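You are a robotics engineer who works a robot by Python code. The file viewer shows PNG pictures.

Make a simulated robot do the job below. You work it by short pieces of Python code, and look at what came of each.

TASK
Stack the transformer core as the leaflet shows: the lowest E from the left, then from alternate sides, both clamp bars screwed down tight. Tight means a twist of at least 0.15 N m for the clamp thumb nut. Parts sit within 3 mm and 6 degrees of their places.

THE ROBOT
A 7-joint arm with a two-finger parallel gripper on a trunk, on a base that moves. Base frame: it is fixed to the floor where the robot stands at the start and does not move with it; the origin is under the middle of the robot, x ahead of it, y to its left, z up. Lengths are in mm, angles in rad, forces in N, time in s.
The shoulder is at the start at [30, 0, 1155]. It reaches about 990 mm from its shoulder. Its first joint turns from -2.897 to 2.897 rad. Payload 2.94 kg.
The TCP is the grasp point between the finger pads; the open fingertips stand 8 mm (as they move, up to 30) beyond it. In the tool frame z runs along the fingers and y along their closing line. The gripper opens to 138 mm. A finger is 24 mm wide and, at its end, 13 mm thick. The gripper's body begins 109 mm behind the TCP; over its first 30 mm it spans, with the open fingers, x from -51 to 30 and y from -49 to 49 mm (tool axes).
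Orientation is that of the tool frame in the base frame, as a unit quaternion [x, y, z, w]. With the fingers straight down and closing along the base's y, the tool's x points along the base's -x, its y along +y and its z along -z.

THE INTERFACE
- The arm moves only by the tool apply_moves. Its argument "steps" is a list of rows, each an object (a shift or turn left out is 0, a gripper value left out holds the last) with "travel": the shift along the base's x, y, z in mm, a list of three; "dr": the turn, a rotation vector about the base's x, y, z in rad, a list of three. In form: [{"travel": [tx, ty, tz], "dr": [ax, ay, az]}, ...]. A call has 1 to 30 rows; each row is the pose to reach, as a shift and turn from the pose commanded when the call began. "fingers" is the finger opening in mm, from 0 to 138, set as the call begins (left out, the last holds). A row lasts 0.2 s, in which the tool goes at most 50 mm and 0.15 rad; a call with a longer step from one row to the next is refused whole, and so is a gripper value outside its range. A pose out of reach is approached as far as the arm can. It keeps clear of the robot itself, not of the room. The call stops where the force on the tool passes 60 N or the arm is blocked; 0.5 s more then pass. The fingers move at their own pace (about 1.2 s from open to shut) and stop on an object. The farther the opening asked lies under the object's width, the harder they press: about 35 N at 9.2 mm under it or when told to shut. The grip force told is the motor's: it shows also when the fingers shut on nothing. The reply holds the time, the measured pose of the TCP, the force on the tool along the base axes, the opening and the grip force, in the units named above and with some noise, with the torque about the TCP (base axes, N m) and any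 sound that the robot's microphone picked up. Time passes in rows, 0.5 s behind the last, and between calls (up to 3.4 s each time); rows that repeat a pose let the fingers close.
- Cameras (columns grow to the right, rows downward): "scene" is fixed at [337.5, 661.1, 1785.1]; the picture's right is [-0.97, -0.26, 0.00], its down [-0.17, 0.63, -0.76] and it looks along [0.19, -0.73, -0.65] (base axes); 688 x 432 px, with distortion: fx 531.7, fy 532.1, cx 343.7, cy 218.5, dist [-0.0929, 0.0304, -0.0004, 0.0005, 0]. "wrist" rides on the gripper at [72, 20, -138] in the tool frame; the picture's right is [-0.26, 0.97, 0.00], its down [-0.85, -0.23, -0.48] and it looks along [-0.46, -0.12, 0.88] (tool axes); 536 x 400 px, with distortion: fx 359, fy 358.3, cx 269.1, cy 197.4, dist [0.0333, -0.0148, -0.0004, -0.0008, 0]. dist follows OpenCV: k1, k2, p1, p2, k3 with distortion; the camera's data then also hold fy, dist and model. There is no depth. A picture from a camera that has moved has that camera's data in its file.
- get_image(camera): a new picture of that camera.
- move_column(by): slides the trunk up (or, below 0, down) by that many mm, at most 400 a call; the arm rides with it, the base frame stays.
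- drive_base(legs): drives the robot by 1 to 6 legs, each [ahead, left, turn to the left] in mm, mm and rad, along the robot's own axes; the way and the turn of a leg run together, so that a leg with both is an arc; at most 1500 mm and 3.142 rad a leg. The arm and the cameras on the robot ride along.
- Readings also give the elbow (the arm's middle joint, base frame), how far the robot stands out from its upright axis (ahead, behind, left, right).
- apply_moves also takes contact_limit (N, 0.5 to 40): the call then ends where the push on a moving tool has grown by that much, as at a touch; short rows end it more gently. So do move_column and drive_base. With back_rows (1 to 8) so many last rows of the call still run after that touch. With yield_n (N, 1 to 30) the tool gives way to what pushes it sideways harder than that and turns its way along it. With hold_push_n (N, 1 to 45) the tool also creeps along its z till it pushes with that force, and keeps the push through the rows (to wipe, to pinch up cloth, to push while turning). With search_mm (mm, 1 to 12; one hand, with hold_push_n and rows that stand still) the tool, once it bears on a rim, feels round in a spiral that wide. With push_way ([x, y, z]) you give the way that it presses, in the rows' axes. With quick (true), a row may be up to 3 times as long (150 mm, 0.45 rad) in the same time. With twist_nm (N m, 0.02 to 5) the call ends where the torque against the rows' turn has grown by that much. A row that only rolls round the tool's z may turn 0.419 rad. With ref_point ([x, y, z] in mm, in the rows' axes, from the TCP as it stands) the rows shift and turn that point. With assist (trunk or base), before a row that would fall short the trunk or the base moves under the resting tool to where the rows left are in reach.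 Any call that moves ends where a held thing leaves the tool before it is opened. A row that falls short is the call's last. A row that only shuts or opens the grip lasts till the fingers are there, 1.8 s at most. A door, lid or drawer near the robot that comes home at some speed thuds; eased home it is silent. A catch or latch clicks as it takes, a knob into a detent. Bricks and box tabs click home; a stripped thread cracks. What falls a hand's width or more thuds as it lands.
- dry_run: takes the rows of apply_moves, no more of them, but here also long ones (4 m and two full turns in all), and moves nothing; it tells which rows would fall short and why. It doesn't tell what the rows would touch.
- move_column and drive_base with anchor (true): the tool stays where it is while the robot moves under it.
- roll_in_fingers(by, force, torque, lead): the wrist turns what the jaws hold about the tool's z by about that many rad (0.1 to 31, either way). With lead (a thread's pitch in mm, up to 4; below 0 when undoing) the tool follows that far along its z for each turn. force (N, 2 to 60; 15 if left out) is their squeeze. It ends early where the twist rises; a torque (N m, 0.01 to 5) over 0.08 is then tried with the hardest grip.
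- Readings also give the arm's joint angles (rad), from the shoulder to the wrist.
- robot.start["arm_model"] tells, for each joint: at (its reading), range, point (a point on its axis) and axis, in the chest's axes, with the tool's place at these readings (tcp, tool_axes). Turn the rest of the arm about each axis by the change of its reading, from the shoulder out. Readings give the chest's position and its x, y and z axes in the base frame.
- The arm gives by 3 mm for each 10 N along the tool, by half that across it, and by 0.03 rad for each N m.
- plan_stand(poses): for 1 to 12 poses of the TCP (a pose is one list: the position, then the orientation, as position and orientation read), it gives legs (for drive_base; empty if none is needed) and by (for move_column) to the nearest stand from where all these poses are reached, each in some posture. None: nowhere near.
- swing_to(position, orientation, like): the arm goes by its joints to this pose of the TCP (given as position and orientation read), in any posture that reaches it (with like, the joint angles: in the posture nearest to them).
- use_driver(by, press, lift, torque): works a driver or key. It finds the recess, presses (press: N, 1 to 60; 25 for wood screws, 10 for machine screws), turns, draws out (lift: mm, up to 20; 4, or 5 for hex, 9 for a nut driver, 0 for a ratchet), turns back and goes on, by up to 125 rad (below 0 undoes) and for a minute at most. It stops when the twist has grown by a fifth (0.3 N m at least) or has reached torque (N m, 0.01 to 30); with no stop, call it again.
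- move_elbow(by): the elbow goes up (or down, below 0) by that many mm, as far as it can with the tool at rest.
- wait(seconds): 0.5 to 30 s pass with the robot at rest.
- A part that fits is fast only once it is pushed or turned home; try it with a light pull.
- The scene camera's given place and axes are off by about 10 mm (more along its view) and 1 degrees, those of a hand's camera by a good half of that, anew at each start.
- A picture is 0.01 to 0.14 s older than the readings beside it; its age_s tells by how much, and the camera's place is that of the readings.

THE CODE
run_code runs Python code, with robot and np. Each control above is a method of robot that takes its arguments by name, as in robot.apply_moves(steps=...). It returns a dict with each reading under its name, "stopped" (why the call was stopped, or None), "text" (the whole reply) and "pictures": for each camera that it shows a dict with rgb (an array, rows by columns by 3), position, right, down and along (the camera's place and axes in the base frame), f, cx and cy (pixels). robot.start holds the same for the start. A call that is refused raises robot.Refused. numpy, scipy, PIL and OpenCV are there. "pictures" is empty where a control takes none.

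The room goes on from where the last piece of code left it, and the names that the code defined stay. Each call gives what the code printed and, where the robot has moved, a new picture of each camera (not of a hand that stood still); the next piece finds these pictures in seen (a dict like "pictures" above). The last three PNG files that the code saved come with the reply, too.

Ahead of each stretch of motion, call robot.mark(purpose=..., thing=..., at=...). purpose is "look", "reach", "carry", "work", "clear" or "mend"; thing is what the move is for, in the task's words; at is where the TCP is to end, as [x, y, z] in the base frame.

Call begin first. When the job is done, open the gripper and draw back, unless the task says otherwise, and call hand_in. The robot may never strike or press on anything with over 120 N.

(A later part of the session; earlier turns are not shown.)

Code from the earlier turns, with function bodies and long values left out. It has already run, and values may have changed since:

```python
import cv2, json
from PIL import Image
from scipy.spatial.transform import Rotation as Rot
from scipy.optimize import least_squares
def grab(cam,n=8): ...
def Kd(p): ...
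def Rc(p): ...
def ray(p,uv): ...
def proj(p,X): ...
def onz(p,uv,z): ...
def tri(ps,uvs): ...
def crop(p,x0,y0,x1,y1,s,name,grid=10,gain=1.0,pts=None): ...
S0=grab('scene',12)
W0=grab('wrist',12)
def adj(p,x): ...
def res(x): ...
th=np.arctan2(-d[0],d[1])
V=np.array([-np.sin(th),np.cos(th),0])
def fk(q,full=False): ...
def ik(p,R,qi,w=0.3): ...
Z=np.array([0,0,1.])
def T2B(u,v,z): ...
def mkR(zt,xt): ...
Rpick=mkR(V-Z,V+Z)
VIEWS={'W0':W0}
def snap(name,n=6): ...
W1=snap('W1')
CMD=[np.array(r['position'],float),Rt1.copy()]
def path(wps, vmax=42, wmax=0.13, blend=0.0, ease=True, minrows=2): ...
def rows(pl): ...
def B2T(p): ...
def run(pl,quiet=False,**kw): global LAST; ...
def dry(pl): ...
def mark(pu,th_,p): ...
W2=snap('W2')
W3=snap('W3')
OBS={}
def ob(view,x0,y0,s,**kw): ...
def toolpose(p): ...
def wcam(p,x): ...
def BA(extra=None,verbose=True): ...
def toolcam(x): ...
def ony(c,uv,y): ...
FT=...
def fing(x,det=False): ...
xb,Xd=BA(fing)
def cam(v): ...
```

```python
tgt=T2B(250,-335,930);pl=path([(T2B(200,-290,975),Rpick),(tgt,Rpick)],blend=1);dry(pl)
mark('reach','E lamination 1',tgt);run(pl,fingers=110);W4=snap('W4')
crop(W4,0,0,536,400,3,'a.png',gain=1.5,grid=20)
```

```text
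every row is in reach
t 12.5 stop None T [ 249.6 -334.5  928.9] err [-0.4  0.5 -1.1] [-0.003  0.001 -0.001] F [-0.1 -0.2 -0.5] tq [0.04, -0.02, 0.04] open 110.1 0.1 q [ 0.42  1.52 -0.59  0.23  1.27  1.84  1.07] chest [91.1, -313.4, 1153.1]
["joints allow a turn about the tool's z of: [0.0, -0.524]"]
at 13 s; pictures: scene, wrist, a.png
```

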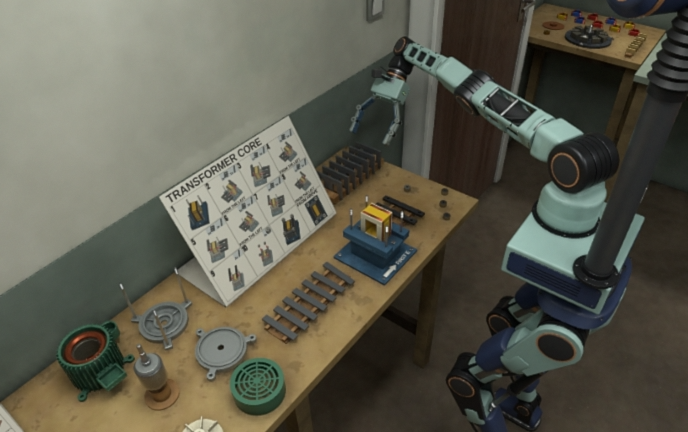

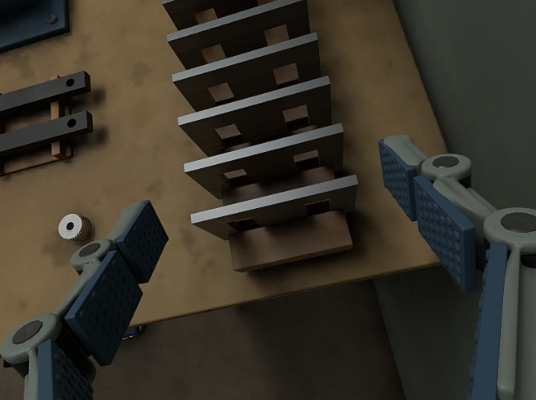

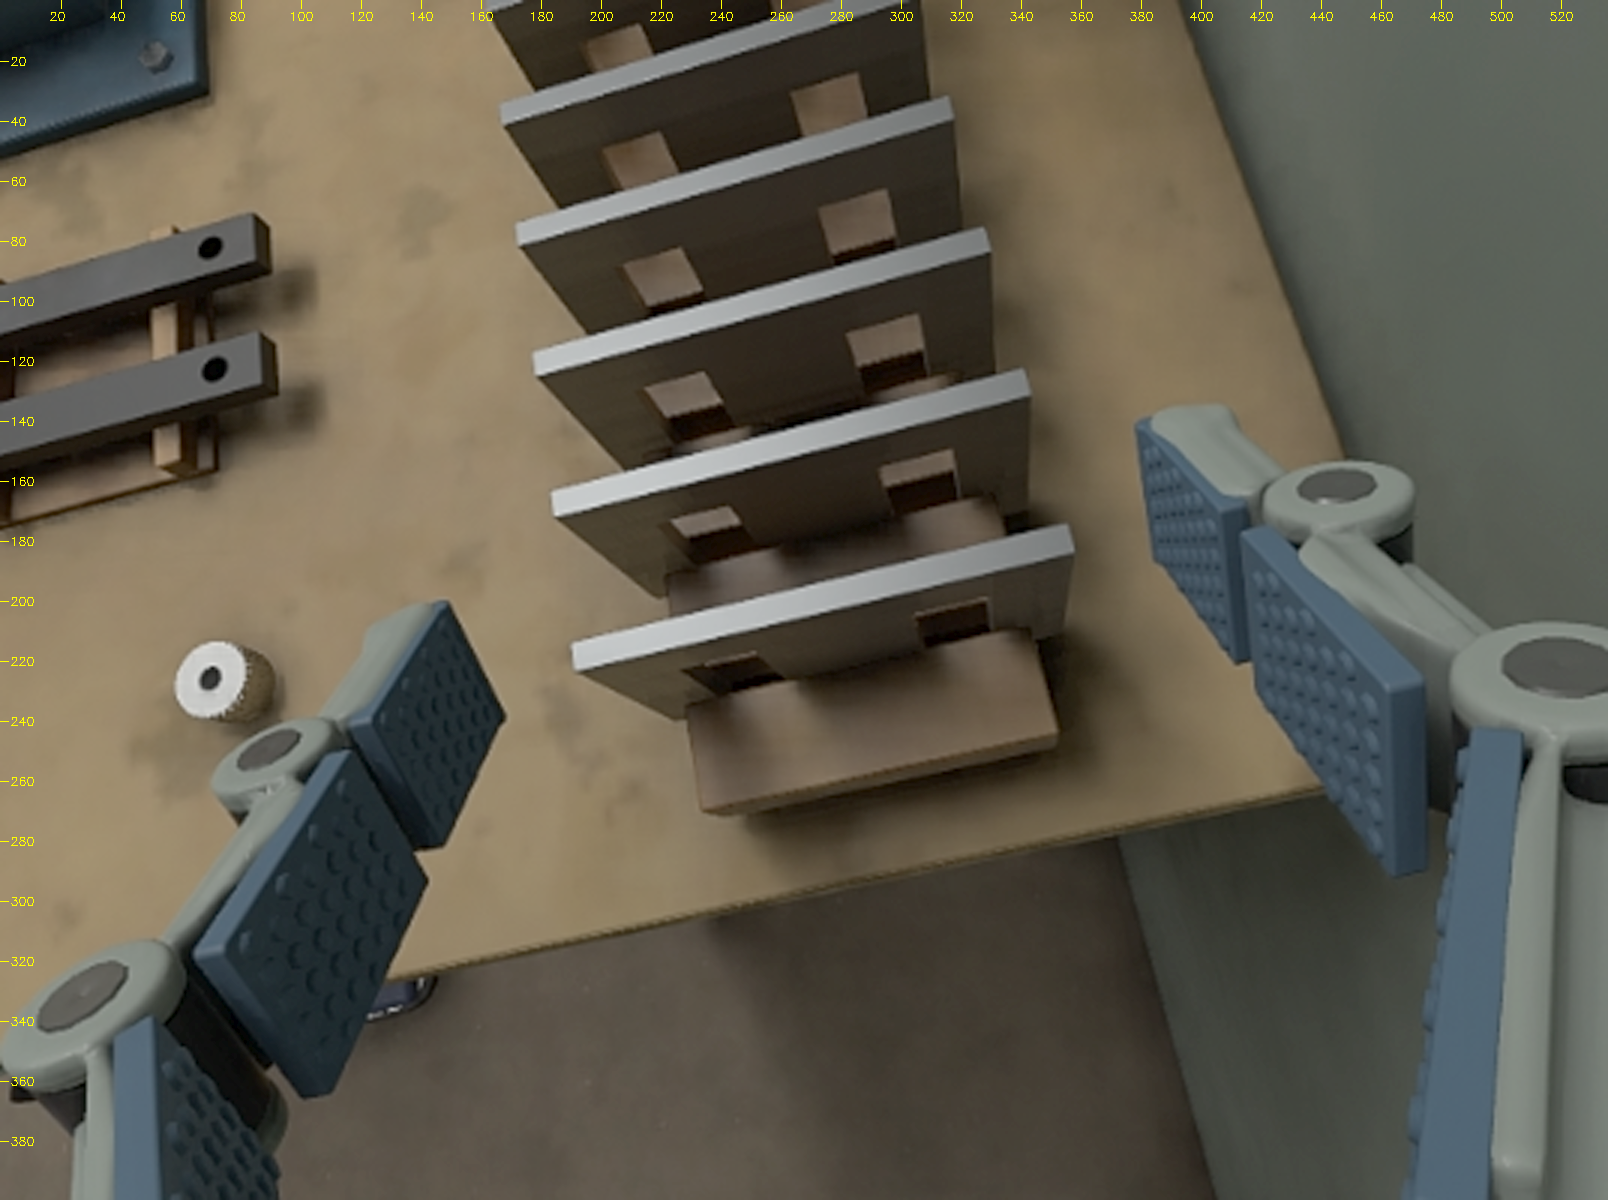

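```python
from scipy.ndimage import map_coordinates, gaussian_filter
ob('W4',0,0,3,nut4=(210,679),barRf=(214,369),barLf=(210,248),scrFR=(150,56),E7n=(573.5,658),E4n=(516.5,236))
FT[110.1]=[(148.7,199.9),(168.3,238.3),(377.7,140.2),(384.3,185.3)]
xb,Xd=BA(fing);print(fing(xb).round(2));print({k:v.round(1).tolist() for k,v in fing(xb,True).items()})
for k in ['E7n','E4n','E1n','nut4','barRf','barLf','ledRno','ledRfo','studNR_top','studFL_top']: print(k,B2T(Xd[k]).round(1))
def edges(c,img,segs,rng=3.,step=2.5,trim=.08,minc=4.):
    # segs: list of (A,B[,t0,t1]); returns (seg index, t, pixel found, normal, strength)
    im=gaussian_filter(img.astype(np.float32),(.6,.6,0));out=[]
    im=255*(np.clip(im,0,255)/255)**.7
    for i,sg in enumerate(segs):
        A,B=np.array(sg[0],float),np.array(sg[1],float);t0,t1=(sg[2],sg[3]) if len(sg)>2 else (trim,1-trim)
        a,b=proj(c,[A,B]);n=max(2,int(np.linalg.norm(b-a)*(t1-t0)/step));ts=np.linspace(t0,t1,n)
        P=proj(c,A+ts[:,None]*(B-A));d=proj(c,A+(ts[:,None]+.01)*(B-A))-P;d/=np.linalg.norm(d,axis=1)[:,None];N=np.c_[-d[:,1],d[:,0]]
        ks=np.arange(-rng-.5,rng+.51,.125)
        for t,p,nn,dd in zip(ts,P,N,d):
            if not(4<p[0]<im.shape[1]-5 and 4<p[1]<im.shape[0]-5): continue
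            pr=0
            for o in(-1,0,1):
                q=p+o*dd+ks[:,None]*nn;pr=pr+np.stack([map_coordinates(im[...,ch],[q[:,1],q[:,0]],order=1,mode='nearest') for ch in range(3)],1)/3
            g=np.linalg.norm(pr[8:]-pr[:-8],axis=1);kk=ks[4:-4];j=np.argmax(g*np.exp(-(kk/(1.6*rng))**2))
            if g[j]<minc or j<2 or j>len(g)-3: continue
            lo,hi=max(0,j-6),min(len(g),j+7);w=np.clip(g[lo:hi]-.6*g[j],0,None);k=(w*kk[lo:hi]).sum()/w.sum()
            out.append((i,t,p+k*nn,nn,g[j]))
    return out
def fit(model,x0,views,prior=None,rngs=(3,2,1.5),verbose=True,minc=4.):
    # model(x,view)->segs ; views: list of (name,camera(x) or camera,img)
    x=np.array(x0,float)
    for rng in rngs:
        E=[]
        for nm,c,img in views:
            cc=c(x) if callable(c) else c;e=edges(cc,img,model(x,nm),rng=rng,minc=minc)
            E.append((np.array([a[0] for a in e],int),np.array([a[1] for a in e]),np.array([a[2] for a in e]),np.array([a[3] for a in e])))
        def res(x,det=False):
            r=[]
            for (nm,c,img),(I,T,P,N) in zip(views,E):
                if len(I)==0: r.append(np.zeros(0));continue
                cc=c(x) if callable(c) else c;sg=model(x,nm);A=np.array([s[0] for s in sg],float)[I];B=np.array([s[1] for s in sg],float)[I]
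                r.append(((proj(cc,A+T[:,None]*(B-A))-P)*N).sum(1))
            if det: return r
            r=[a/.3 for a in r]
            if prior is not None: r.append(prior(x))
            return np.concatenate(r)
        o=least_squares(res,x,loss='cauchy',x_scale='jac');x=o.x
    if verbose:
        for (nm,c,img),(I,T,P,N),r in zip(views,E,res(x,True)):
            print(nm,len(I),'med|r|',np.median(np.abs(r)).round(2),'per seg',{int(i):round(float(np.median(r[I==i])),2) for i in np.unique(I)} if verbose>1 else '')
    return x
def draw(c,img,segs,box,s,name,gain=1.4):
    x0,y0,x1,y1=box;im=cv2.resize(img[y0:y1,x0:x1],None,fx=s,fy=s,interpolation=cv2.INTER_CUBIC);im=np.clip(255*(im/255.)**(1/gain),0,255).astype(np.uint8).copy()
    for sg in segs:
        A,B=np.array(sg[0],float),np.array(sg[1],float);t0,t1=(sg[2],sg[3]) if len(sg)>2 else (0,1)
        P=(proj(c,A+np.linspace(t0,t1,14)[:,None]*(B-A))-[x0,y0]+.5)*s
        for p in P:
            if np.abs(p).max()<1e5: cv2.circle(im,(int(p[0]),int(p[1])),1,(255,0,255),-1)
    Image.fromarray(im).save(name)
def rackE(x,nm):
    # x: u,v,ztop,yaw,width,thick,lean
    c,s=np.cos(x[3]),np.sin(x[3])
    def P(a,b,d): b=b+d*x[6];return T2B(x[0]+c*a-s*b,x[1]+s*a+c*b,x[2]-d)
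    w,t=x[4]/2,x[5]/2
    return [(P(-w,-t,0),P(w,-t,0)),(P(-w,t,0),P(w,t,0)),(P(-w,-t,0),P(-w,t,0),.25,.75),(P(w,-t,0),P(w,t,0),.25,.75),(P(-w,-t,0),P(-w,-t,64),.05,.45),(P(w,-t,0),P(w,-t,64),.05,.45)]
ER=[];sg=[]
for k in range(5):
    x=fit(rackE,[250+.45*k,-315+32*k,885,-.013,96,5,0],[('W4',cam('W4'),W4['f32'])],prior=lambda x:np.array([(x[4]-96)/.02,(x[5]-5)/1]),rngs=(4,2,1.5),verbose=1);print(x.round(3));ER.append(x);sg+=rackE(x,0)
draw(cam('W4'),W4['rgb'],sg,(150,0,380,280),5,'a.png')
```

```text
[ 3.5871e+00  9.6440e-01  6.1021e+00 -1.4000e-02  4.0000e-04  5.9000e-03
  2.9000e-03  8.4176e+00  4.4159e+00  9.0133e+00  1.6400e-02 -2.0500e-02
  8.7000e-03] [1.7550e-01 1.3510e-01 4.1260e-01 6.0000e-04 5.0000e-04 5.0000e-04
 1.2000e-03 4.4378e+00 3.4322e+00 5.1154e+00 3.3000e-03 3.6000e-03
 2.2000e-03]
S0 0.36 [('bobNL', [-0.4, 0.9]), ('E1n', [0.2, 1.2]), ('I1nL', [-1.3, -0.1])]
W0 0.37 [('studFL_top', [-0.3, -0.9]), ('tablecorner', [-1.7, 0.0])]
W1 0.42 [('E7n', [0.3, -1.0]), ('tablecorner', [1.0, -0.1])]
W2 0.34 [('E7n', [-1.3, 0.4]), ('ledRni', [-1.1, 0.2])]
W3 0.33 [('barRf', [-0.5, -1.3])]
W4 0.41 [('scrFR', [0.9, -0.2])]
[-0.56 -0.68  0.43 -0.08 -0.25 -2.51 -0.73 -0.82  0.11  0.19]
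{137.9: [[11.7, -69.0, 8.0], [-12.0, -69.0, 8.2], [11.9, 69.0, 7.7], [-12.3, 69.0, 7.8]], 116.1: [[11.8, -58.0, 17.6], [-11.9, -58.0, 17.6], [11.0, 58.0, 18.3], [-12.5, 58.0, 18.1]], 110.1: [[11.5, -55.0, 19.4], [-12.0, -55.0, 19.8], [11.5, 55.0, 19.8], [-11.4, 55.0, 19.1]]}
E7n [ 199.9 -314.4  885.6]
E4n [ 201.1 -218.3  886. ]
E1n [ 203.6 -122.6  885.8]
nut4 [  80.1 -277.9  827.9]
barRf [  91.8 -192.7  836.4]
barLf [  92.3 -153.   836.4]
ledRno [-63.1 -50.9 900.4]
ledRfo [ 67.9 -52.5 900.6]
studNR_top [-49.8 -33.9 966.6]
studFL_top [ 54.9  28.7 966.5]
W4 125 med|r| 0.06 per seg 
[ 2.49658e+02 -3.16189e+02  8.89389e+02 -1.20000e-02  9.60000e+01
  5.66300e+00 -2.30000e-02]
W4 116 med|r| 0.07 per seg 
[ 2.50939e+02 -2.85577e+02  8.91303e+02 -1.20000e-02  9.60000e+01
  5.73100e+00  2.70000e-02]
W4 116 med|r| 0.08 per seg 
[ 2.50901e+02 -2.54399e+02  8.91294e+02 -1.10000e-02  9.60000e+01
  5.72100e+00 -7.00000e-03]
W4 116 med|r| 0.06 per seg 
[ 2.51246e+02 -2.23274e+02  8.91405e+02 -1.00000e-02  9.60000e+01
  5.82600e+00 -4.80000e-02]
W4 90 med|r| 0.07 per seg 
[ 2.52372e+02 -1.93917e+02  8.93245e+02 -1.00000e-02  9.60000e+01
  5.89100e+00 -7.00000e-03]
at 13 s; pictures: a.png
```

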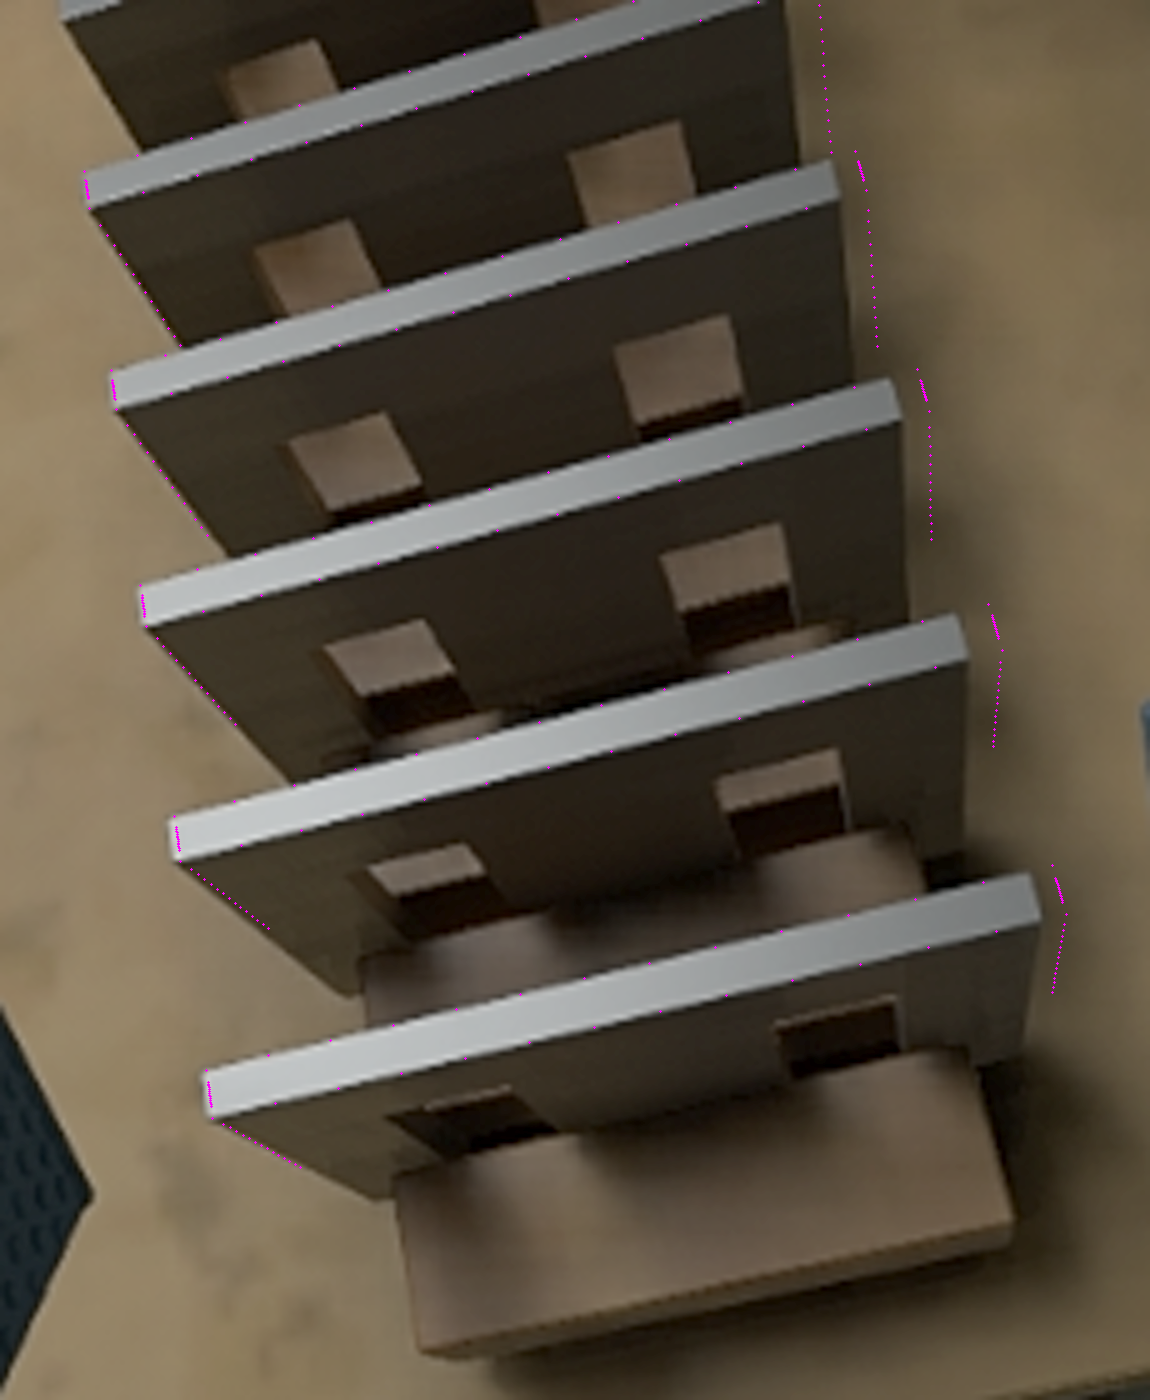

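```python
c4=cam('W4')
print(B2T(onz(c4,[(190.6,219),(356.7,179),(183.8,167.3),(341.8,127),(177.6,120.5),(328.7,79.6),(171.6,78),(316.6,36)],885.7)).round(1))
ER=[];sg=[]
for k in range(5):
    x=fit(rackE,[248+.45*k,-315+32*k,885.7,-.012,95,5.8,0],[('W4',c4,W4['f32'])],prior=lambda x:np.array([(x[2]-885.7)/.02,(x[5]-5.8)/1,x[6]/.01]),rngs=(4,2,1.5),verbose=2);print(x.round(3).tolist());ER.append(x);sg+=rackE(x,0)
draw(c4,W4['rgb'],sg,(150,0,380,280),5,'a.png')
```

```text
[[ 199.7 -314.7  885.7]
 [ 295.6 -315.8  885.7]
 [ 200.1 -282.1  885.7]
 [ 295.9 -283.6  885.7]
 [ 200.5 -250.   885.7]
 [ 296.4 -251.6  885.7]
 [ 200.7 -218.3  885.7]
 [ 296.8 -219.6  885.7]]
W4 127 med|r| 0.05 per seg {0: 0.0, 1: 0.0, 2: 0.0, 3: 0.04, 4: 0.04, 5: 0.05}
[247.691, -315.032, 885.7, -0.012, 95.946, 5.785, 0.003]
W4 125 med|r| 0.06 per seg {0: -0.0, 1: 0.01, 2: 0.04, 3: -0.0, 4: 0.03, 5: 0.01}
[248.055, -282.88, 885.7, -0.011, 95.998, 5.897, 0.005]
W4 122 med|r| 0.04 per seg {0: -0.01, 1: 0.0, 2: 0.12, 3: -0.02, 4: 0.02, 5: -0.01}
[248.496, -250.718, 885.7, -0.011, 95.982, 5.997, 0.007]
W4 120 med|r| 0.05 per seg {0: -0.01, 1: 0.02, 2: 0.16, 3: -0.06, 4: 0.03, 5: -0.02}
[248.91, -218.611, 885.7, -0.01, 95.964, 6.022, 0.005]
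W4 101 med|r| 0.05 per seg {0: -0.01, 1: 0.03, 2: 0.13, 4: 0.01, 5: -0.0}
[249.333, -186.48, 885.7, -0.009, 95.909, 6.162, 0.003]
at 13 s; pictures: a.png
```

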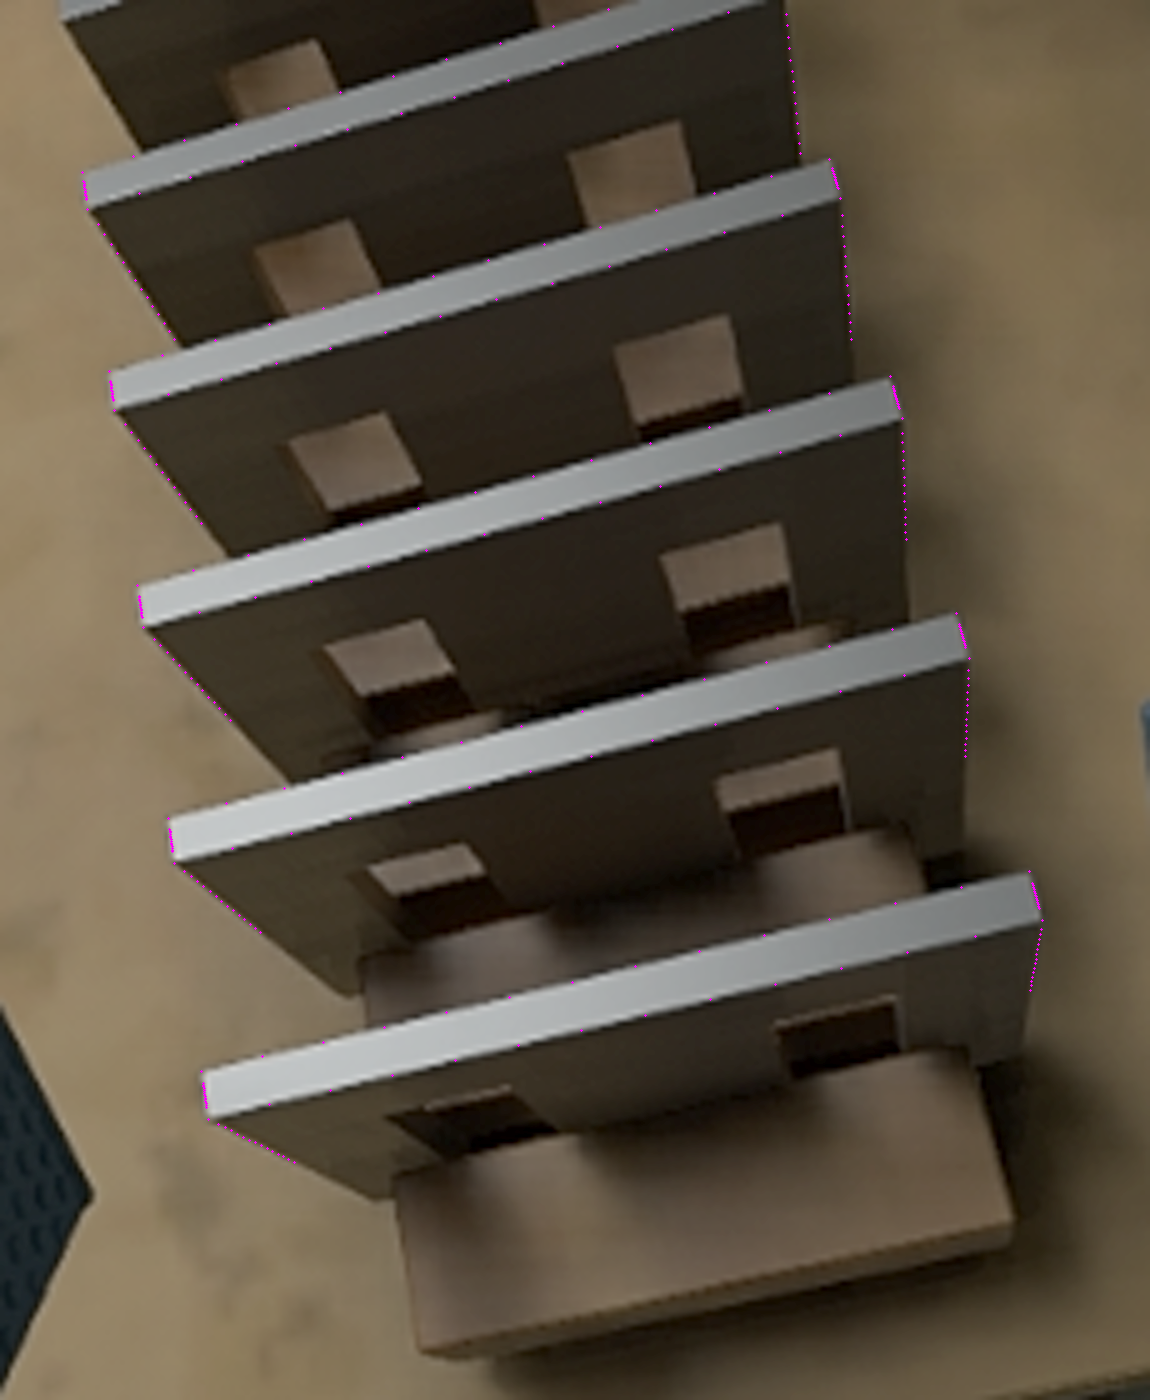

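```python
def jigP(x):
    c,s=np.cos(x[2]),np.sin(x[2])
    return lambda a,b,h:T2B(x[0]+c*a-s*b,x[1]+s*a+c*b,x[3]+h)
def jig(x,nm):
    P=jigP(x);li,lo,ll,bw,bv,bh,ww,wh,wf=x[4:13]
    top=[(P(-bw,-bv,bh),P(bw,-bv,bh)),(P(-bw,bv,bh),P(bw,bv,bh))]
    if nm=='W2':
        return top+[(P(-ll,-lo,0),P(ll,-lo,0)),(P(-ll,lo,0),P(ll,lo,0)),(P(-ll,-lo,0),P(-ll,-li,0),.15,.85),(P(-ll,lo,0),P(-ll,li,0),.15,.85),(P(-ll,li,0),P(-30,li,0)),(P(ll,-lo,0),P(ll,-li,0),.1,.45),(P(ll,lo,0),P(ll,li,0),.1,.35),
          (P(-bw,-bv,bh),P(-bw,bv,bh),.1,.9),(P(bw,-bv,bh),P(bw,bv,bh),.1,.9),(P(-bw,-bv,0),P(-bw,-bv,bh)),(P(-bw,bv,0),P(-bw,bv,bh))]
    if nm=='W3':
        return top+[(P(-ll,-lo,0),P(ll,-lo,0)),(P(-ll,-lo,0),P(-ll,-li,0),.15,.85),(P(ll,-lo,0),P(ll,-li,0),.15,.85),(P(ll,lo,0),P(ll,li,0),.15,.85),(P(ll,li,0),P(45,li,0)),
          (P(-bw,-bv,0),P(-bw,-bv,bh),.1,.7),(P(bw,-bv,0),P(bw,-bv,bh),.05,.3),(P(-ww,-bv,0),P(-ww,-bv,wh),.15,.9),(P(ww,-bv,0),P(ww,-bv,wh),.15,.9),(P(-ww,-bv,wh),P(ww,-bv,wh)),(P(-bw,-bv,bh),P(-bw,bv,bh),.2,.9),(P(bw,-bv,bh),P(bw,bv,bh),.1,.9)]
    if nm=='W0':
        return top+[(P(-ll,-lo,0),P(ll,-lo,0)),(P(-ll,lo,0),P(-20,lo,0)),(P(-ll,-lo,0),P(-ll,-li,0),.15,.85),(P(-ll,lo,0),P(-ll,li,0),.15,.85),(P(-bw,-bv,bh),P(-bw,bv,bh),.1,.9),(P(bw,-bv,bh),P(bw,bv,bh),.1,.9)]
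c3=cam('W3')
def onv(c,uv,v):
    d=ray(c,uv);t=(v-B2T(c['position'])[1])/(d@V);return B2T(c['position']+d*t[:,None])
print(onv(c3,[(186.5,92.3),(233.3,79.3),(207.8,120.7),(248.4,110.3)],-24.9).round(1))
xj=fit(jig,[2.6,-2.4,-.012,900.5,24,49.7,65.6,30.6,22.4,59,17,45,0],[(v,cam(v),VIEWS[v]['f32']) for v in('W0','W2','W3')],prior=lambda x:x[12:13],verbose=2);print(xj.round(3).tolist())
draw(c3,W3['rgb'],jig(xj,'W3'),(100,0,350,200),6,'a.png');draw(cam('W2'),W2['rgb'],jig(xj,'W2'),(190,30,400,260),6,'b.png')
```

```text
[[-13.6 -24.9 945.6]
 [ 19.3 -24.9 944.9]
 [-13.4 -24.9 904.6]
 [ 19.5 -24.9 903.2]]
W0 86 med|r| 0.21 per seg {0: -0.36, 1: 0.09, 2: -0.17, 3: 0.22, 4: 0.12, 5: -0.18, 6: 0.22, 7: -0.24}
W2 269 med|r| 0.15 per seg {0: -0.13, 1: -0.14, 2: 0.08, 3: 0.01, 4: -0.06, 5: 0.18, 6: 0.0, 7: -0.24, 8: 0.64, 9: 0.16, 10: 0.22, 11: -0.04, 12: 0.12}
W3 234 med|r| 0.1 per seg {0: 0.12, 1: 0.06, 2: -0.02, 3: 0.11, 4: 0.13, 5: 0.65, 6: 0.01, 7: -0.09, 8: -1.25, 9: -0.98, 10: -0.47, 11: 0.04, 12: -0.33, 13: 0.03}
[2.58, -2.492, -0.012, 900.931, 23.994, 49.404, 65.46, 30.237, 22.56, 58.388, 16.452, 44.633, 0.0]
at 13 s; pictures: a.png, b.png
```

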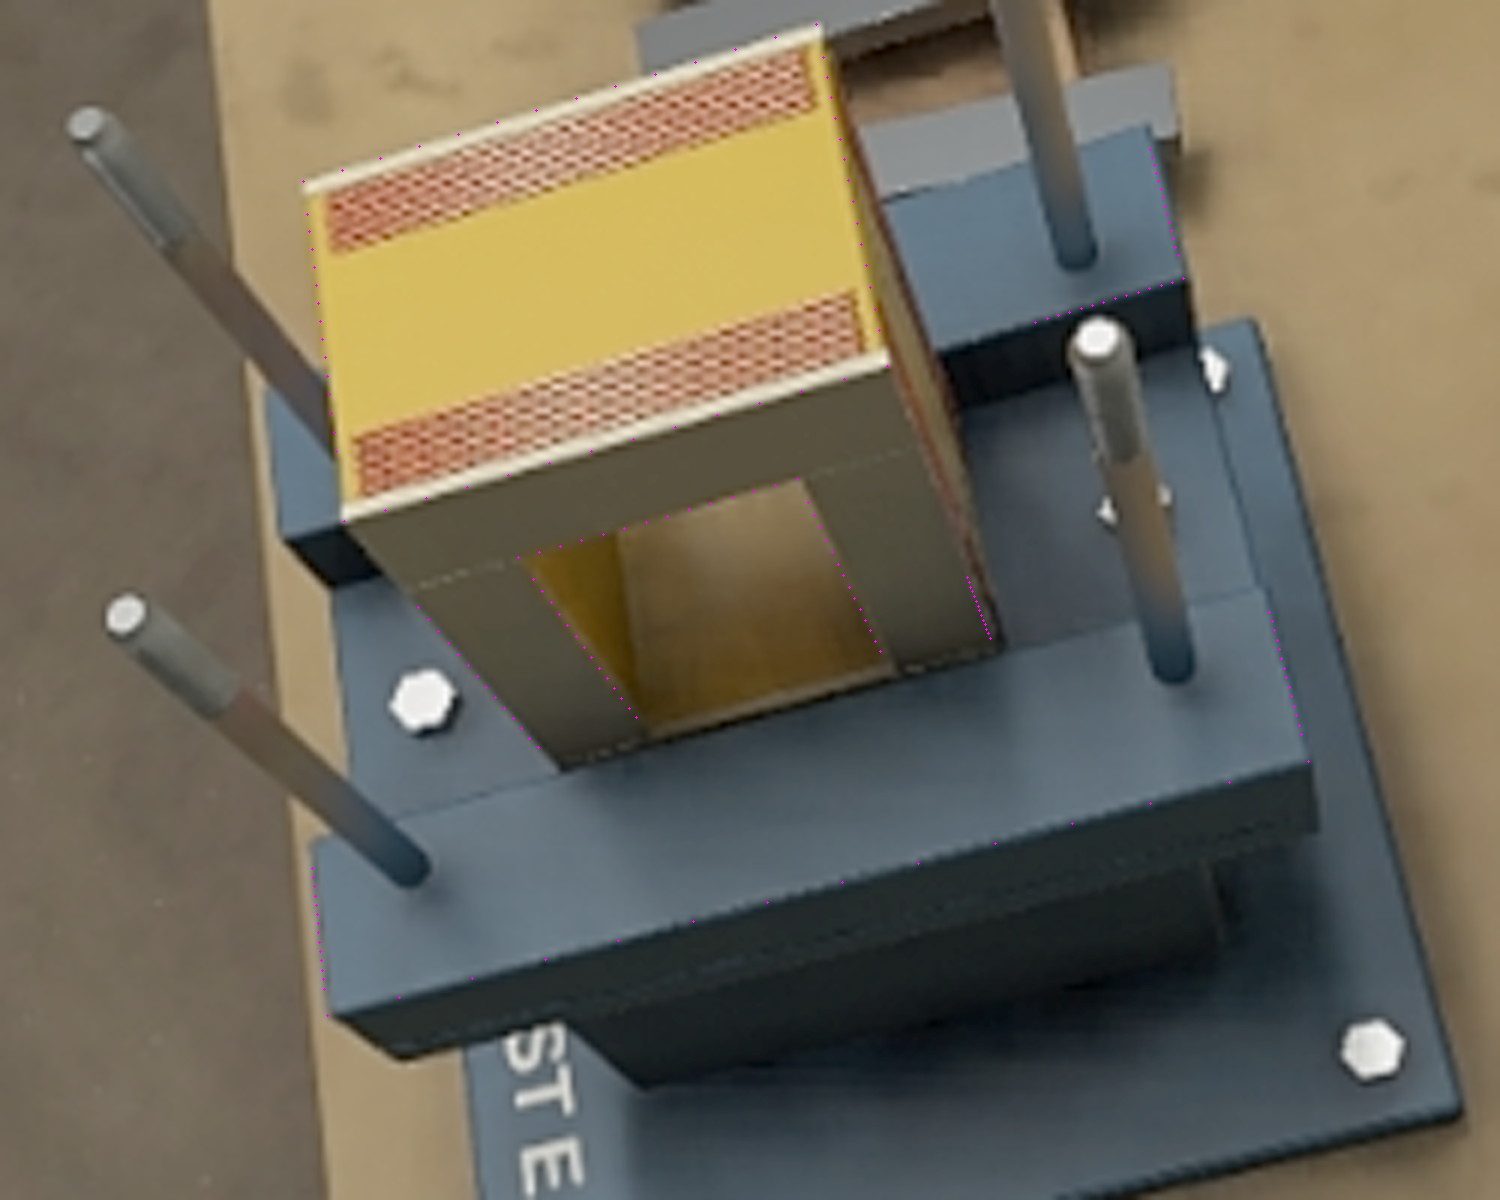

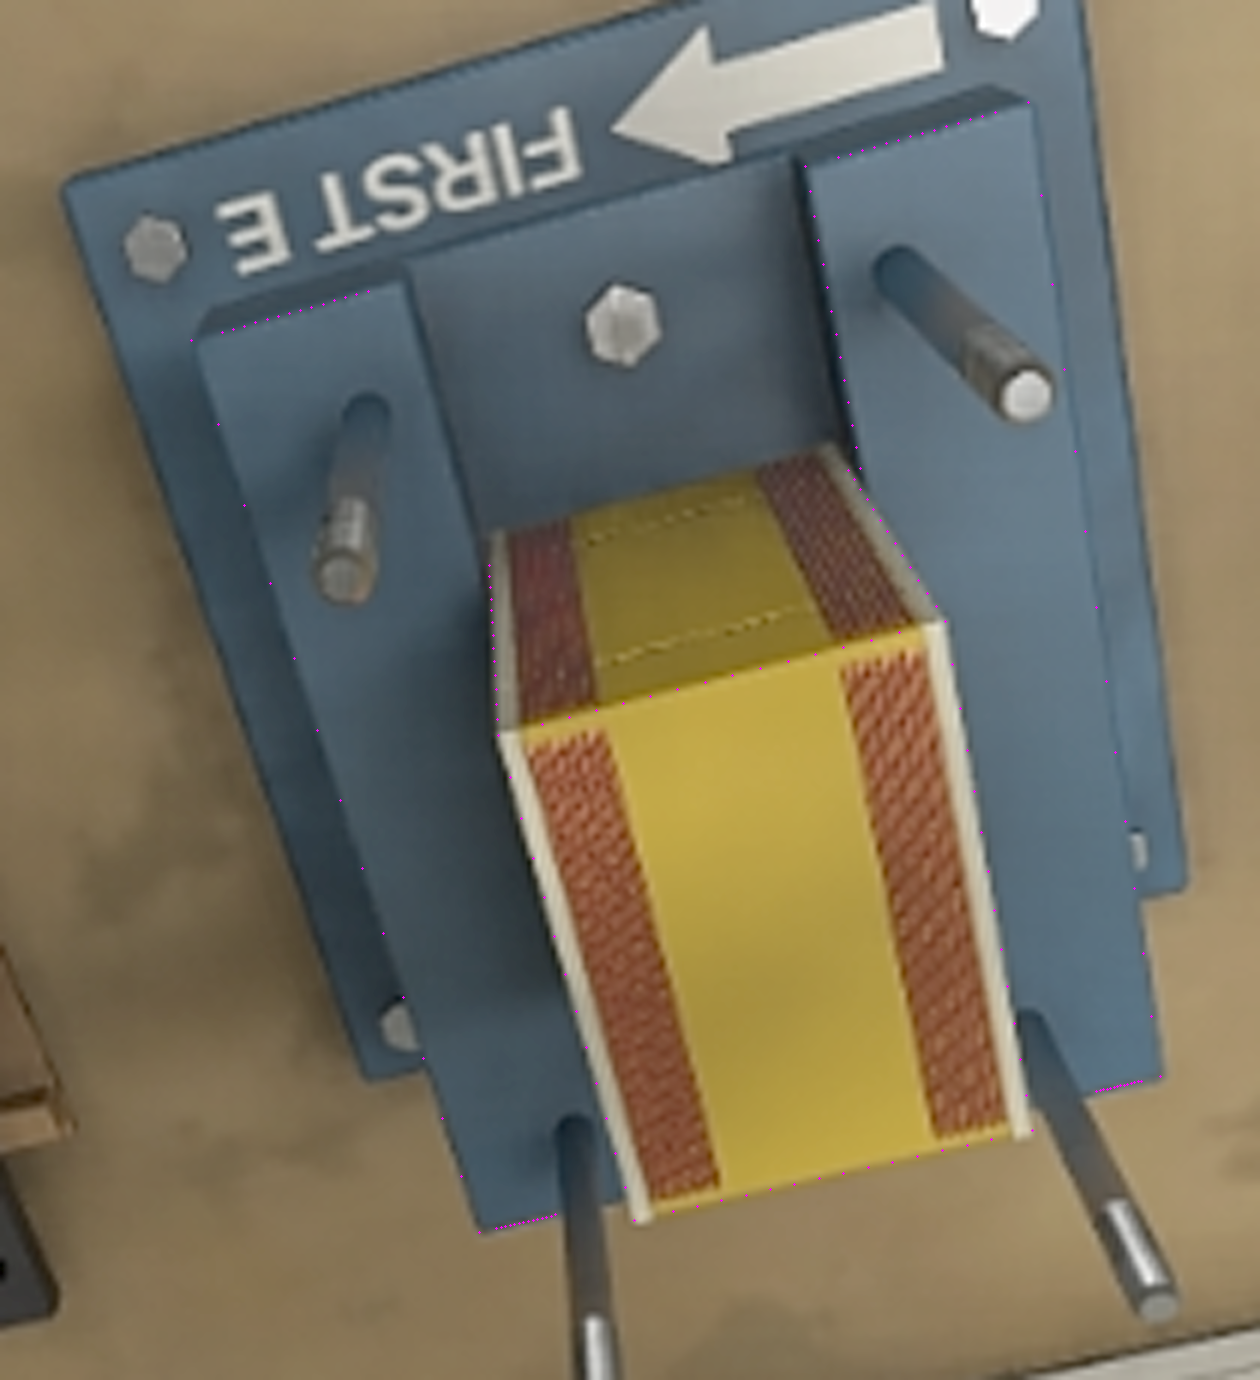

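```python
ERB=[T2B(*e[:3]) for e in ER]
Jn=T2B(xj[0],xj[1],0);ZL=xj[3];J=Jn.copy();th=th+xj[2]
U=np.array([np.cos(th),np.sin(th),0]);V=np.array([-np.sin(th),np.cos(th),0]);xj[:3]=0
Rpick=mkR(V-Z,V+Z);RL=mkR(-V-Z,V-Z);RR=mkR(V-Z,-V-Z);RI=mkR(-Z,-U);RpL=mkR(-Z,V);RpR=mkR(-Z,-V)
print([B2T(e).round(2).tolist() for e in ERB])
def here():
    return toolpose(robot.get_image(camera='wrist')['pictures']['wrist'])
def sync(): CMD[0],CMD[1]=here()
def rotT(R,Rref): 
    e=Rot.from_matrix(R@Rref.T).as_rotvec();return np.round([e@U,e@V,e@Z],4)
def tipz(o): return 30-65.5+np.sqrt(65.5**2-(o/2-20)**2)
def pickE(e): return T2B(e[0],e[1]+3,e[2]-14)-tipz(95)*Rpick[:,2]
def rep(tgt,R):
    p,Rt=here();print('off',(B2T(p)-B2T(tgt)).round(2),rotT(Rt,R))
e=B2T(ERB[0]);tgt=pickE(e);sync();pl=path([(tgt,Rpick)],vmax=16);dry(pl)
mark('reach','E lamination 1',tgt);run(pl);rep(tgt,Rpick);W5=snap('W5')
x=fit(rackE,[e[0],e[1],e[2],0,96,5.8,0],[('W5',cam('W5'),W5['f32'])],prior=lambda x:np.array([(x[4]-96)/.02,(x[5]-5.8)/1,x[6]/.01]),rngs=(4,2,1.5),verbose=2);print(x.round(3).tolist())
draw(cam('W5'),W5['rgb'],rackE(x,0),(100,80,480,330),4,'a.png')
```

```text
[[248.78, -309.63, 885.7], [248.76, -277.48, 885.7], [248.83, -245.31, 885.7], [248.86, -213.2, 885.7], [248.9, -181.07, 885.7]]
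every row is in reach
t 14.6 stop None T [ 250.4 -323.5  888.4] err [ 1.6  0.1 -0.2] [-0.004  0.    -0.   ] F [ 0.5  0.1 -0.5] tq [-0.03, -0.01, -0.01] open 110.1 0.0 q [ 0.38  1.51 -0.56  0.38  1.23  1.76  0.98] chest [90.2, -314.8, 1150.0]
["joints allow a turn about the tool's z of: [1.92, -4.014]"]
off [ 1.89 -0.79 -0.14] [-0.      0.0014 -0.0016]
W5 161 med|r| 0.06 per seg {0: -0.0, 1: 0.0, 2: -0.01, 3: 0.29, 4: 0.0, 5: 0.07}
[250.424, -310.548, 886.77, -0.0, 96.0, 5.756, 0.001]
at 15 s; pictures: scene, wrist, a.png
```

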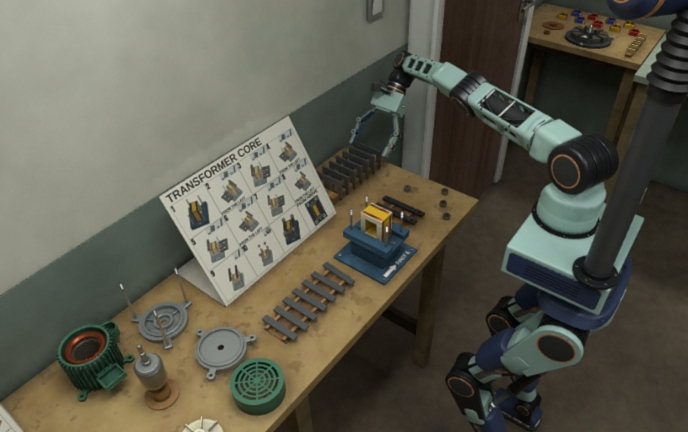

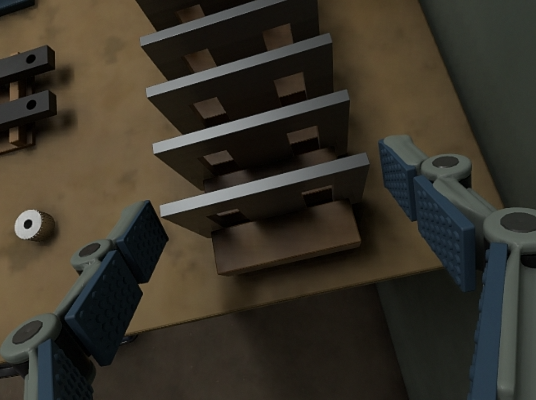

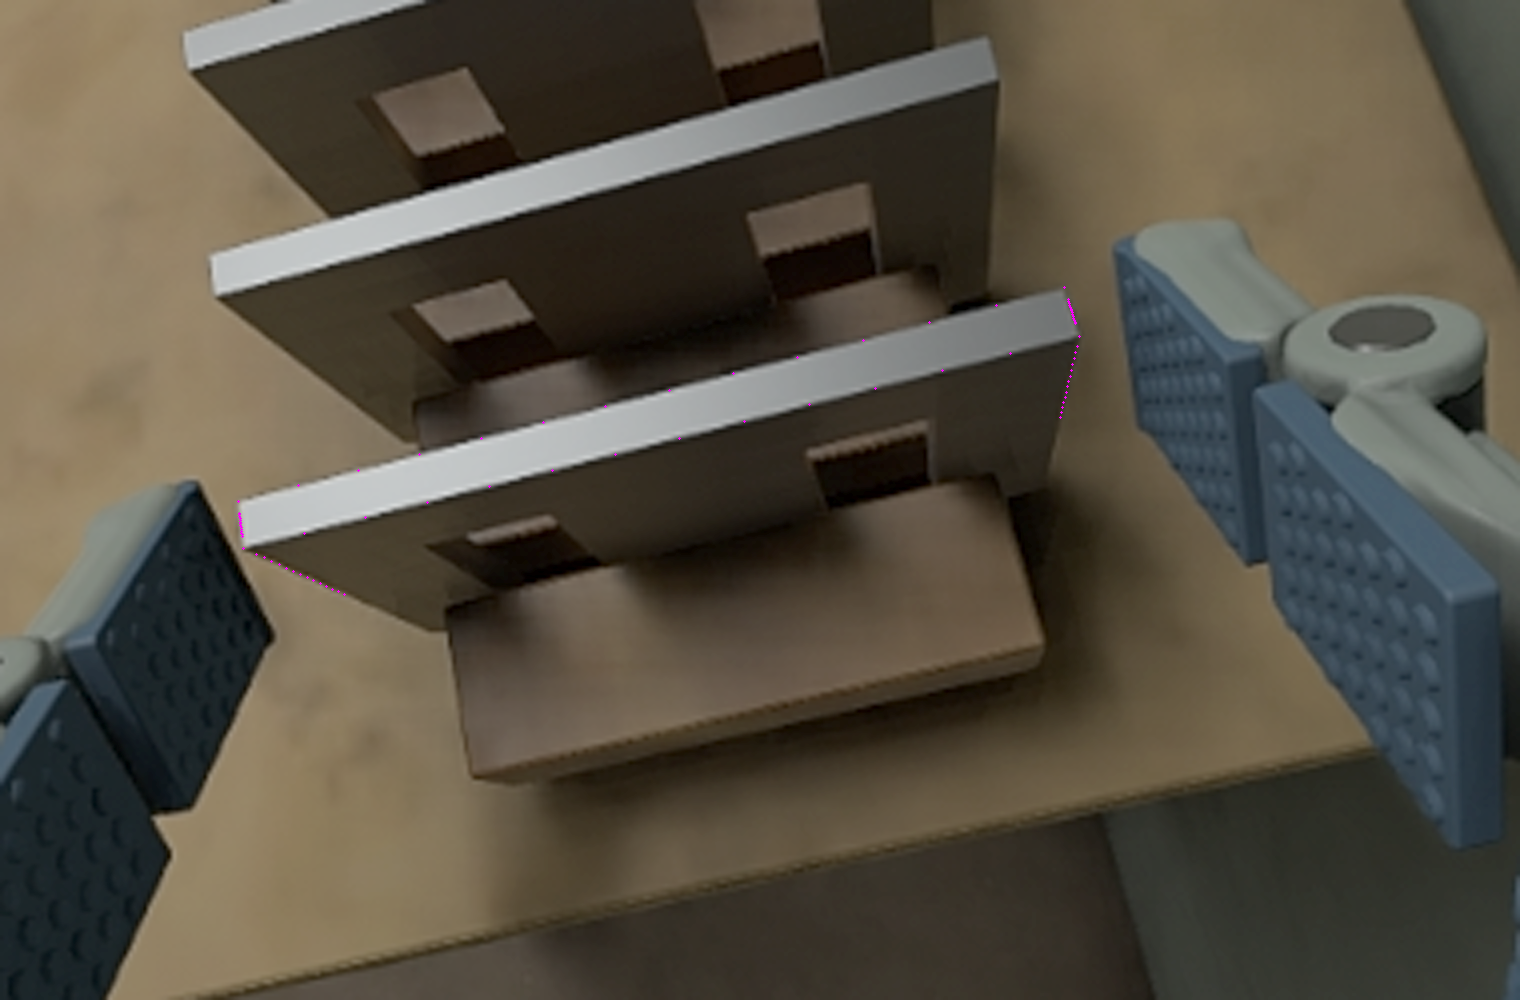

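```python
def hold(n=1): return [(CMD[0].copy(),CMD[1].copy())]*n
mark('carry','E lamination 1',T2B(0,110,935))
run(hold(1),fingers=86);W6=snap('W6',4)
pl=path([(CMD[0]+45*Z,CMD[1])],vmax=14);run(pl,contact_limit=12);W7=snap('W7')
crop(W7,100,80,480,330,4,'a.png',gain=1.6)
```

```text
t 15.7 stop None T [ 250.4 -323.6  888.4] err [ 1.6  0.  -0.2] [-0.005  0.003  0.001] F [-0.2 -0.6 -0.6] tq [0.01, 0.03, 0.03] open 95.7 34.2 q [ 0.38  1.51 -0.56  0.38  1.23  1.76  0.98] chest [90.2, -314.9, 1150.0]
['mean force: [-0.08, 0.29, -0.16]', "joints allow a turn about the tool's z of: [1.92, -4.014]"]
t 17.9 stop None T [ 248.9 -324.3  935.1] err [ 0.1 -0.7  1.5] [-0.004  0.    -0.   ] F [ 0.  0. -2.] tq [0.0, 0.01, -0.02] open 95.7 33.8 q [ 0.36  1.41 -0.55  0.46  1.21  1.79  0.98] chest [90.3, -315.0, 1150.0]
["joints allow a turn about the tool's z of: [1.92, -4.014]"]
at 18 s; pictures: scene, wrist, a.png
```

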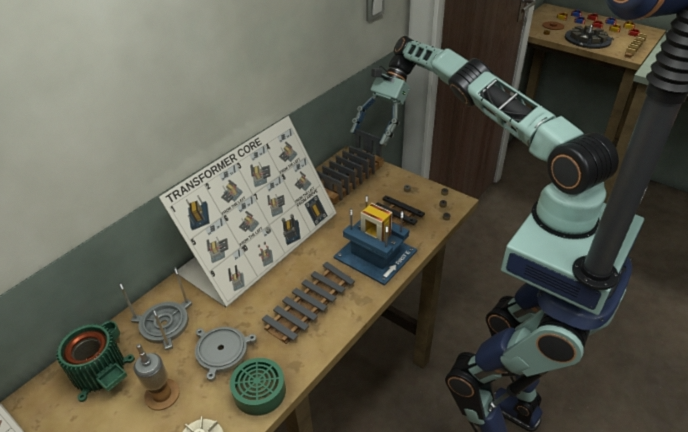

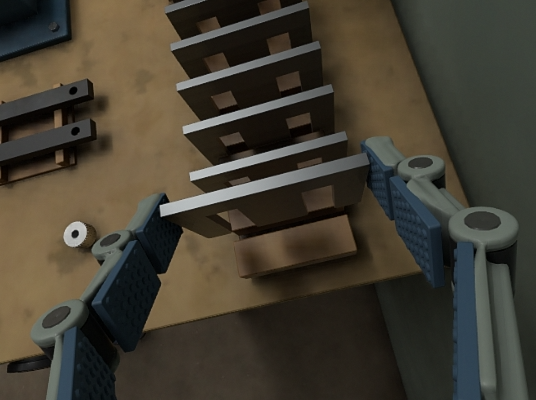

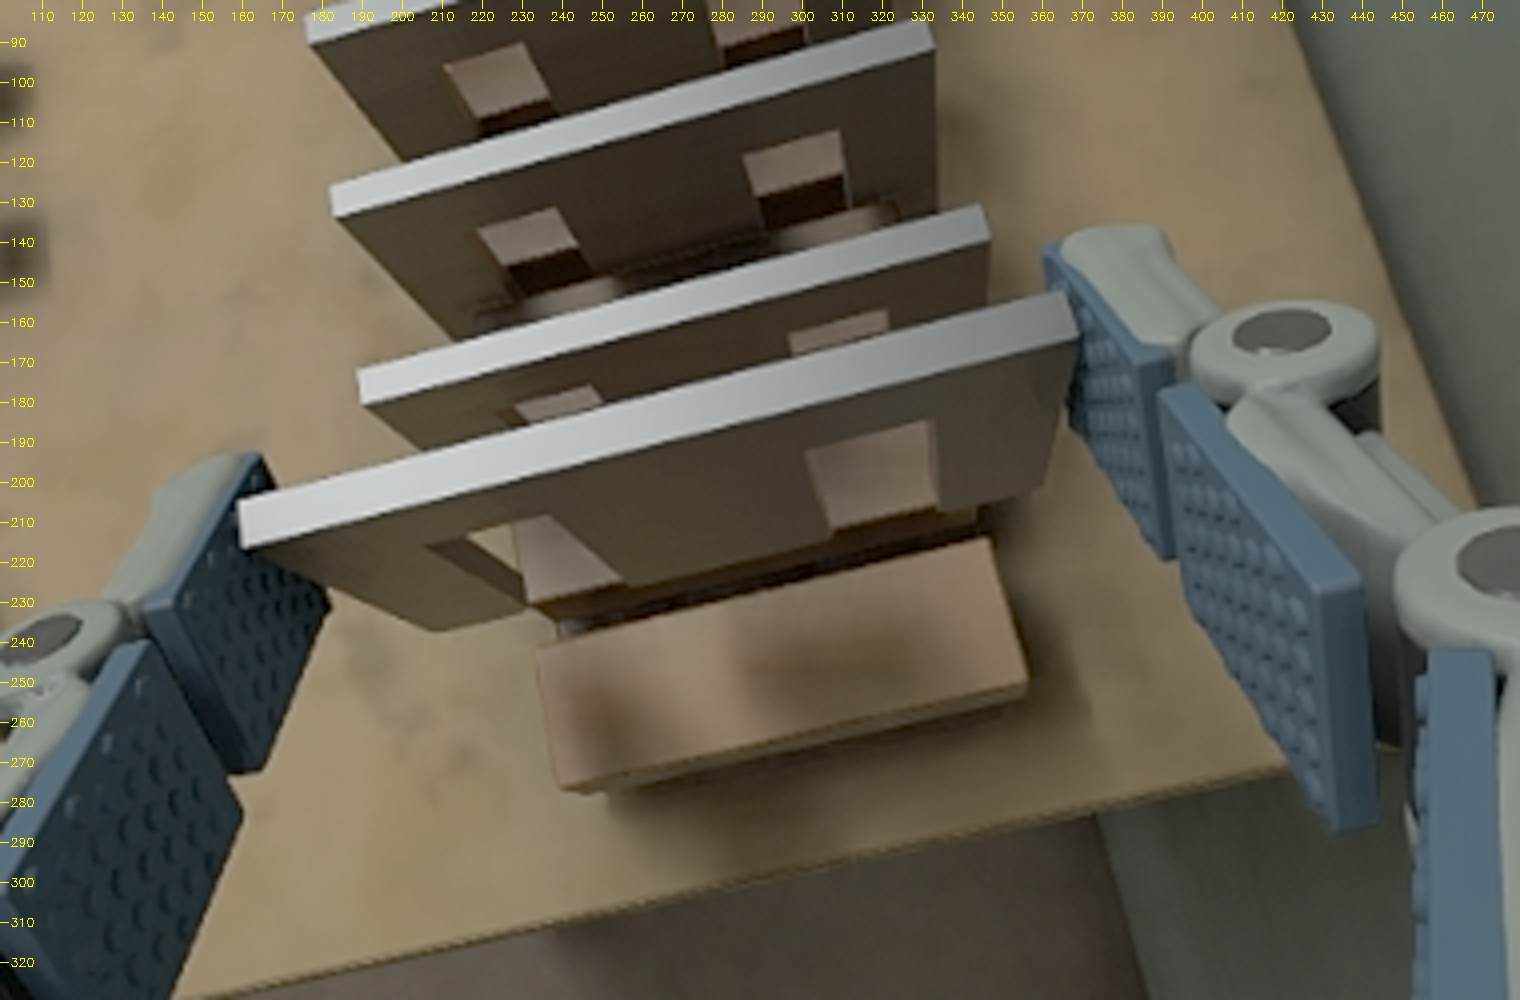

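```python
s2=2**-.5
RE0=np.c_[[0,1.,0],[-s2,0,s2],[-s2,0,-s2]]   # columns: a (width), s (legs), h (upper face) in the tool frame
print(np.linalg.det(RE0))
ED=dict(t=5.8,L=64,b=16,tw=16,oi=32)
def Epose(x): return np.array(x[:3]),RE0@Rot.from_rotvec(x[3:6]).as_matrix()
def handE(x,nm,tips=True):
    o,R=Epose(x);t,L,b,tw,oi=(x[6:11] if len(x)>6 else [ED[k] for k in('t','L','b','tw','oi')]);t=t/2
    P=lambda a,s,h:o+R@np.array([a,s,h])
    sg=[(P(-48,0,t),P(48,0,t)),(P(-48,0,-t),P(48,0,-t)),(P(-48,0,-t),P(-48,0,t),.25,.75),(P(48,0,-t),P(48,0,t),.25,.75),
        (P(-48,0,t),P(-48,L,t),.08,.92),(P(48,0,t),P(48,L,t),.08,.92),(P(-oi,b,t),P(-tw,b,t),.2,.8),(P(oi,b,t),P(tw,b,t),.2,.8),
        (P(-tw,b,t),P(-tw,L,t),.15,.88),(P(oi,b,t),P(oi,L,t),.15,.88),(P(tw,b,t),P(tw,L,t),.25,.88),(P(-oi,b,t),P(-oi,L,t),.15,.88)]
    if tips: sg+=[(P(-tw,L,t),P(tw,L,t),.15,.85),(P(-48,L,t),P(-oi,L,t),.2,.8),(P(48,L,t),P(oi,L,t),.2,.8)]
    return sg
TC=toolcam(xb);TC['f']=W0['f']*(1+xb[6]);TC['fy']=W0['fy']*(1+xb[6])
p5,R5=toolpose(W5);o0=R5.T@(T2B(*x[:3])-p5);print(o0)
xe=fit(handE,np.r_[o0,0,0,0,5.8,64,16,16,32],[('W7',TC,W7['f32'])],prior=lambda x:np.array([(x[7]-64)/.02]),rngs=(3,2,1.5),verbose=2);print(xe.round(3).tolist())
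draw(TC,W7['rgb'],handE(xe,0),(140,130,400,260),6,'a.png',gain=1.7)
```

```text
-1.0
[ 8.54405944 -0.26215502 10.97886211]
W7 243 med|r| 0.08 per seg {0: 0.0, 1: 0.03, 2: -0.2, 3: -0.08, 4: 0.04, 5: -0.2, 6: 0.06, 7: 0.05, 8: 0.05, 9: 0.02, 10: 0.15, 11: 0.07, 12: -0.08, 13: 0.12, 14: 0.15}
[8.581, -0.342, 10.888, 0.0, -0.001, -0.005, 5.739, 64.001, 15.931, 15.953, 32.065]
at 18 s; pictures: a.png
```

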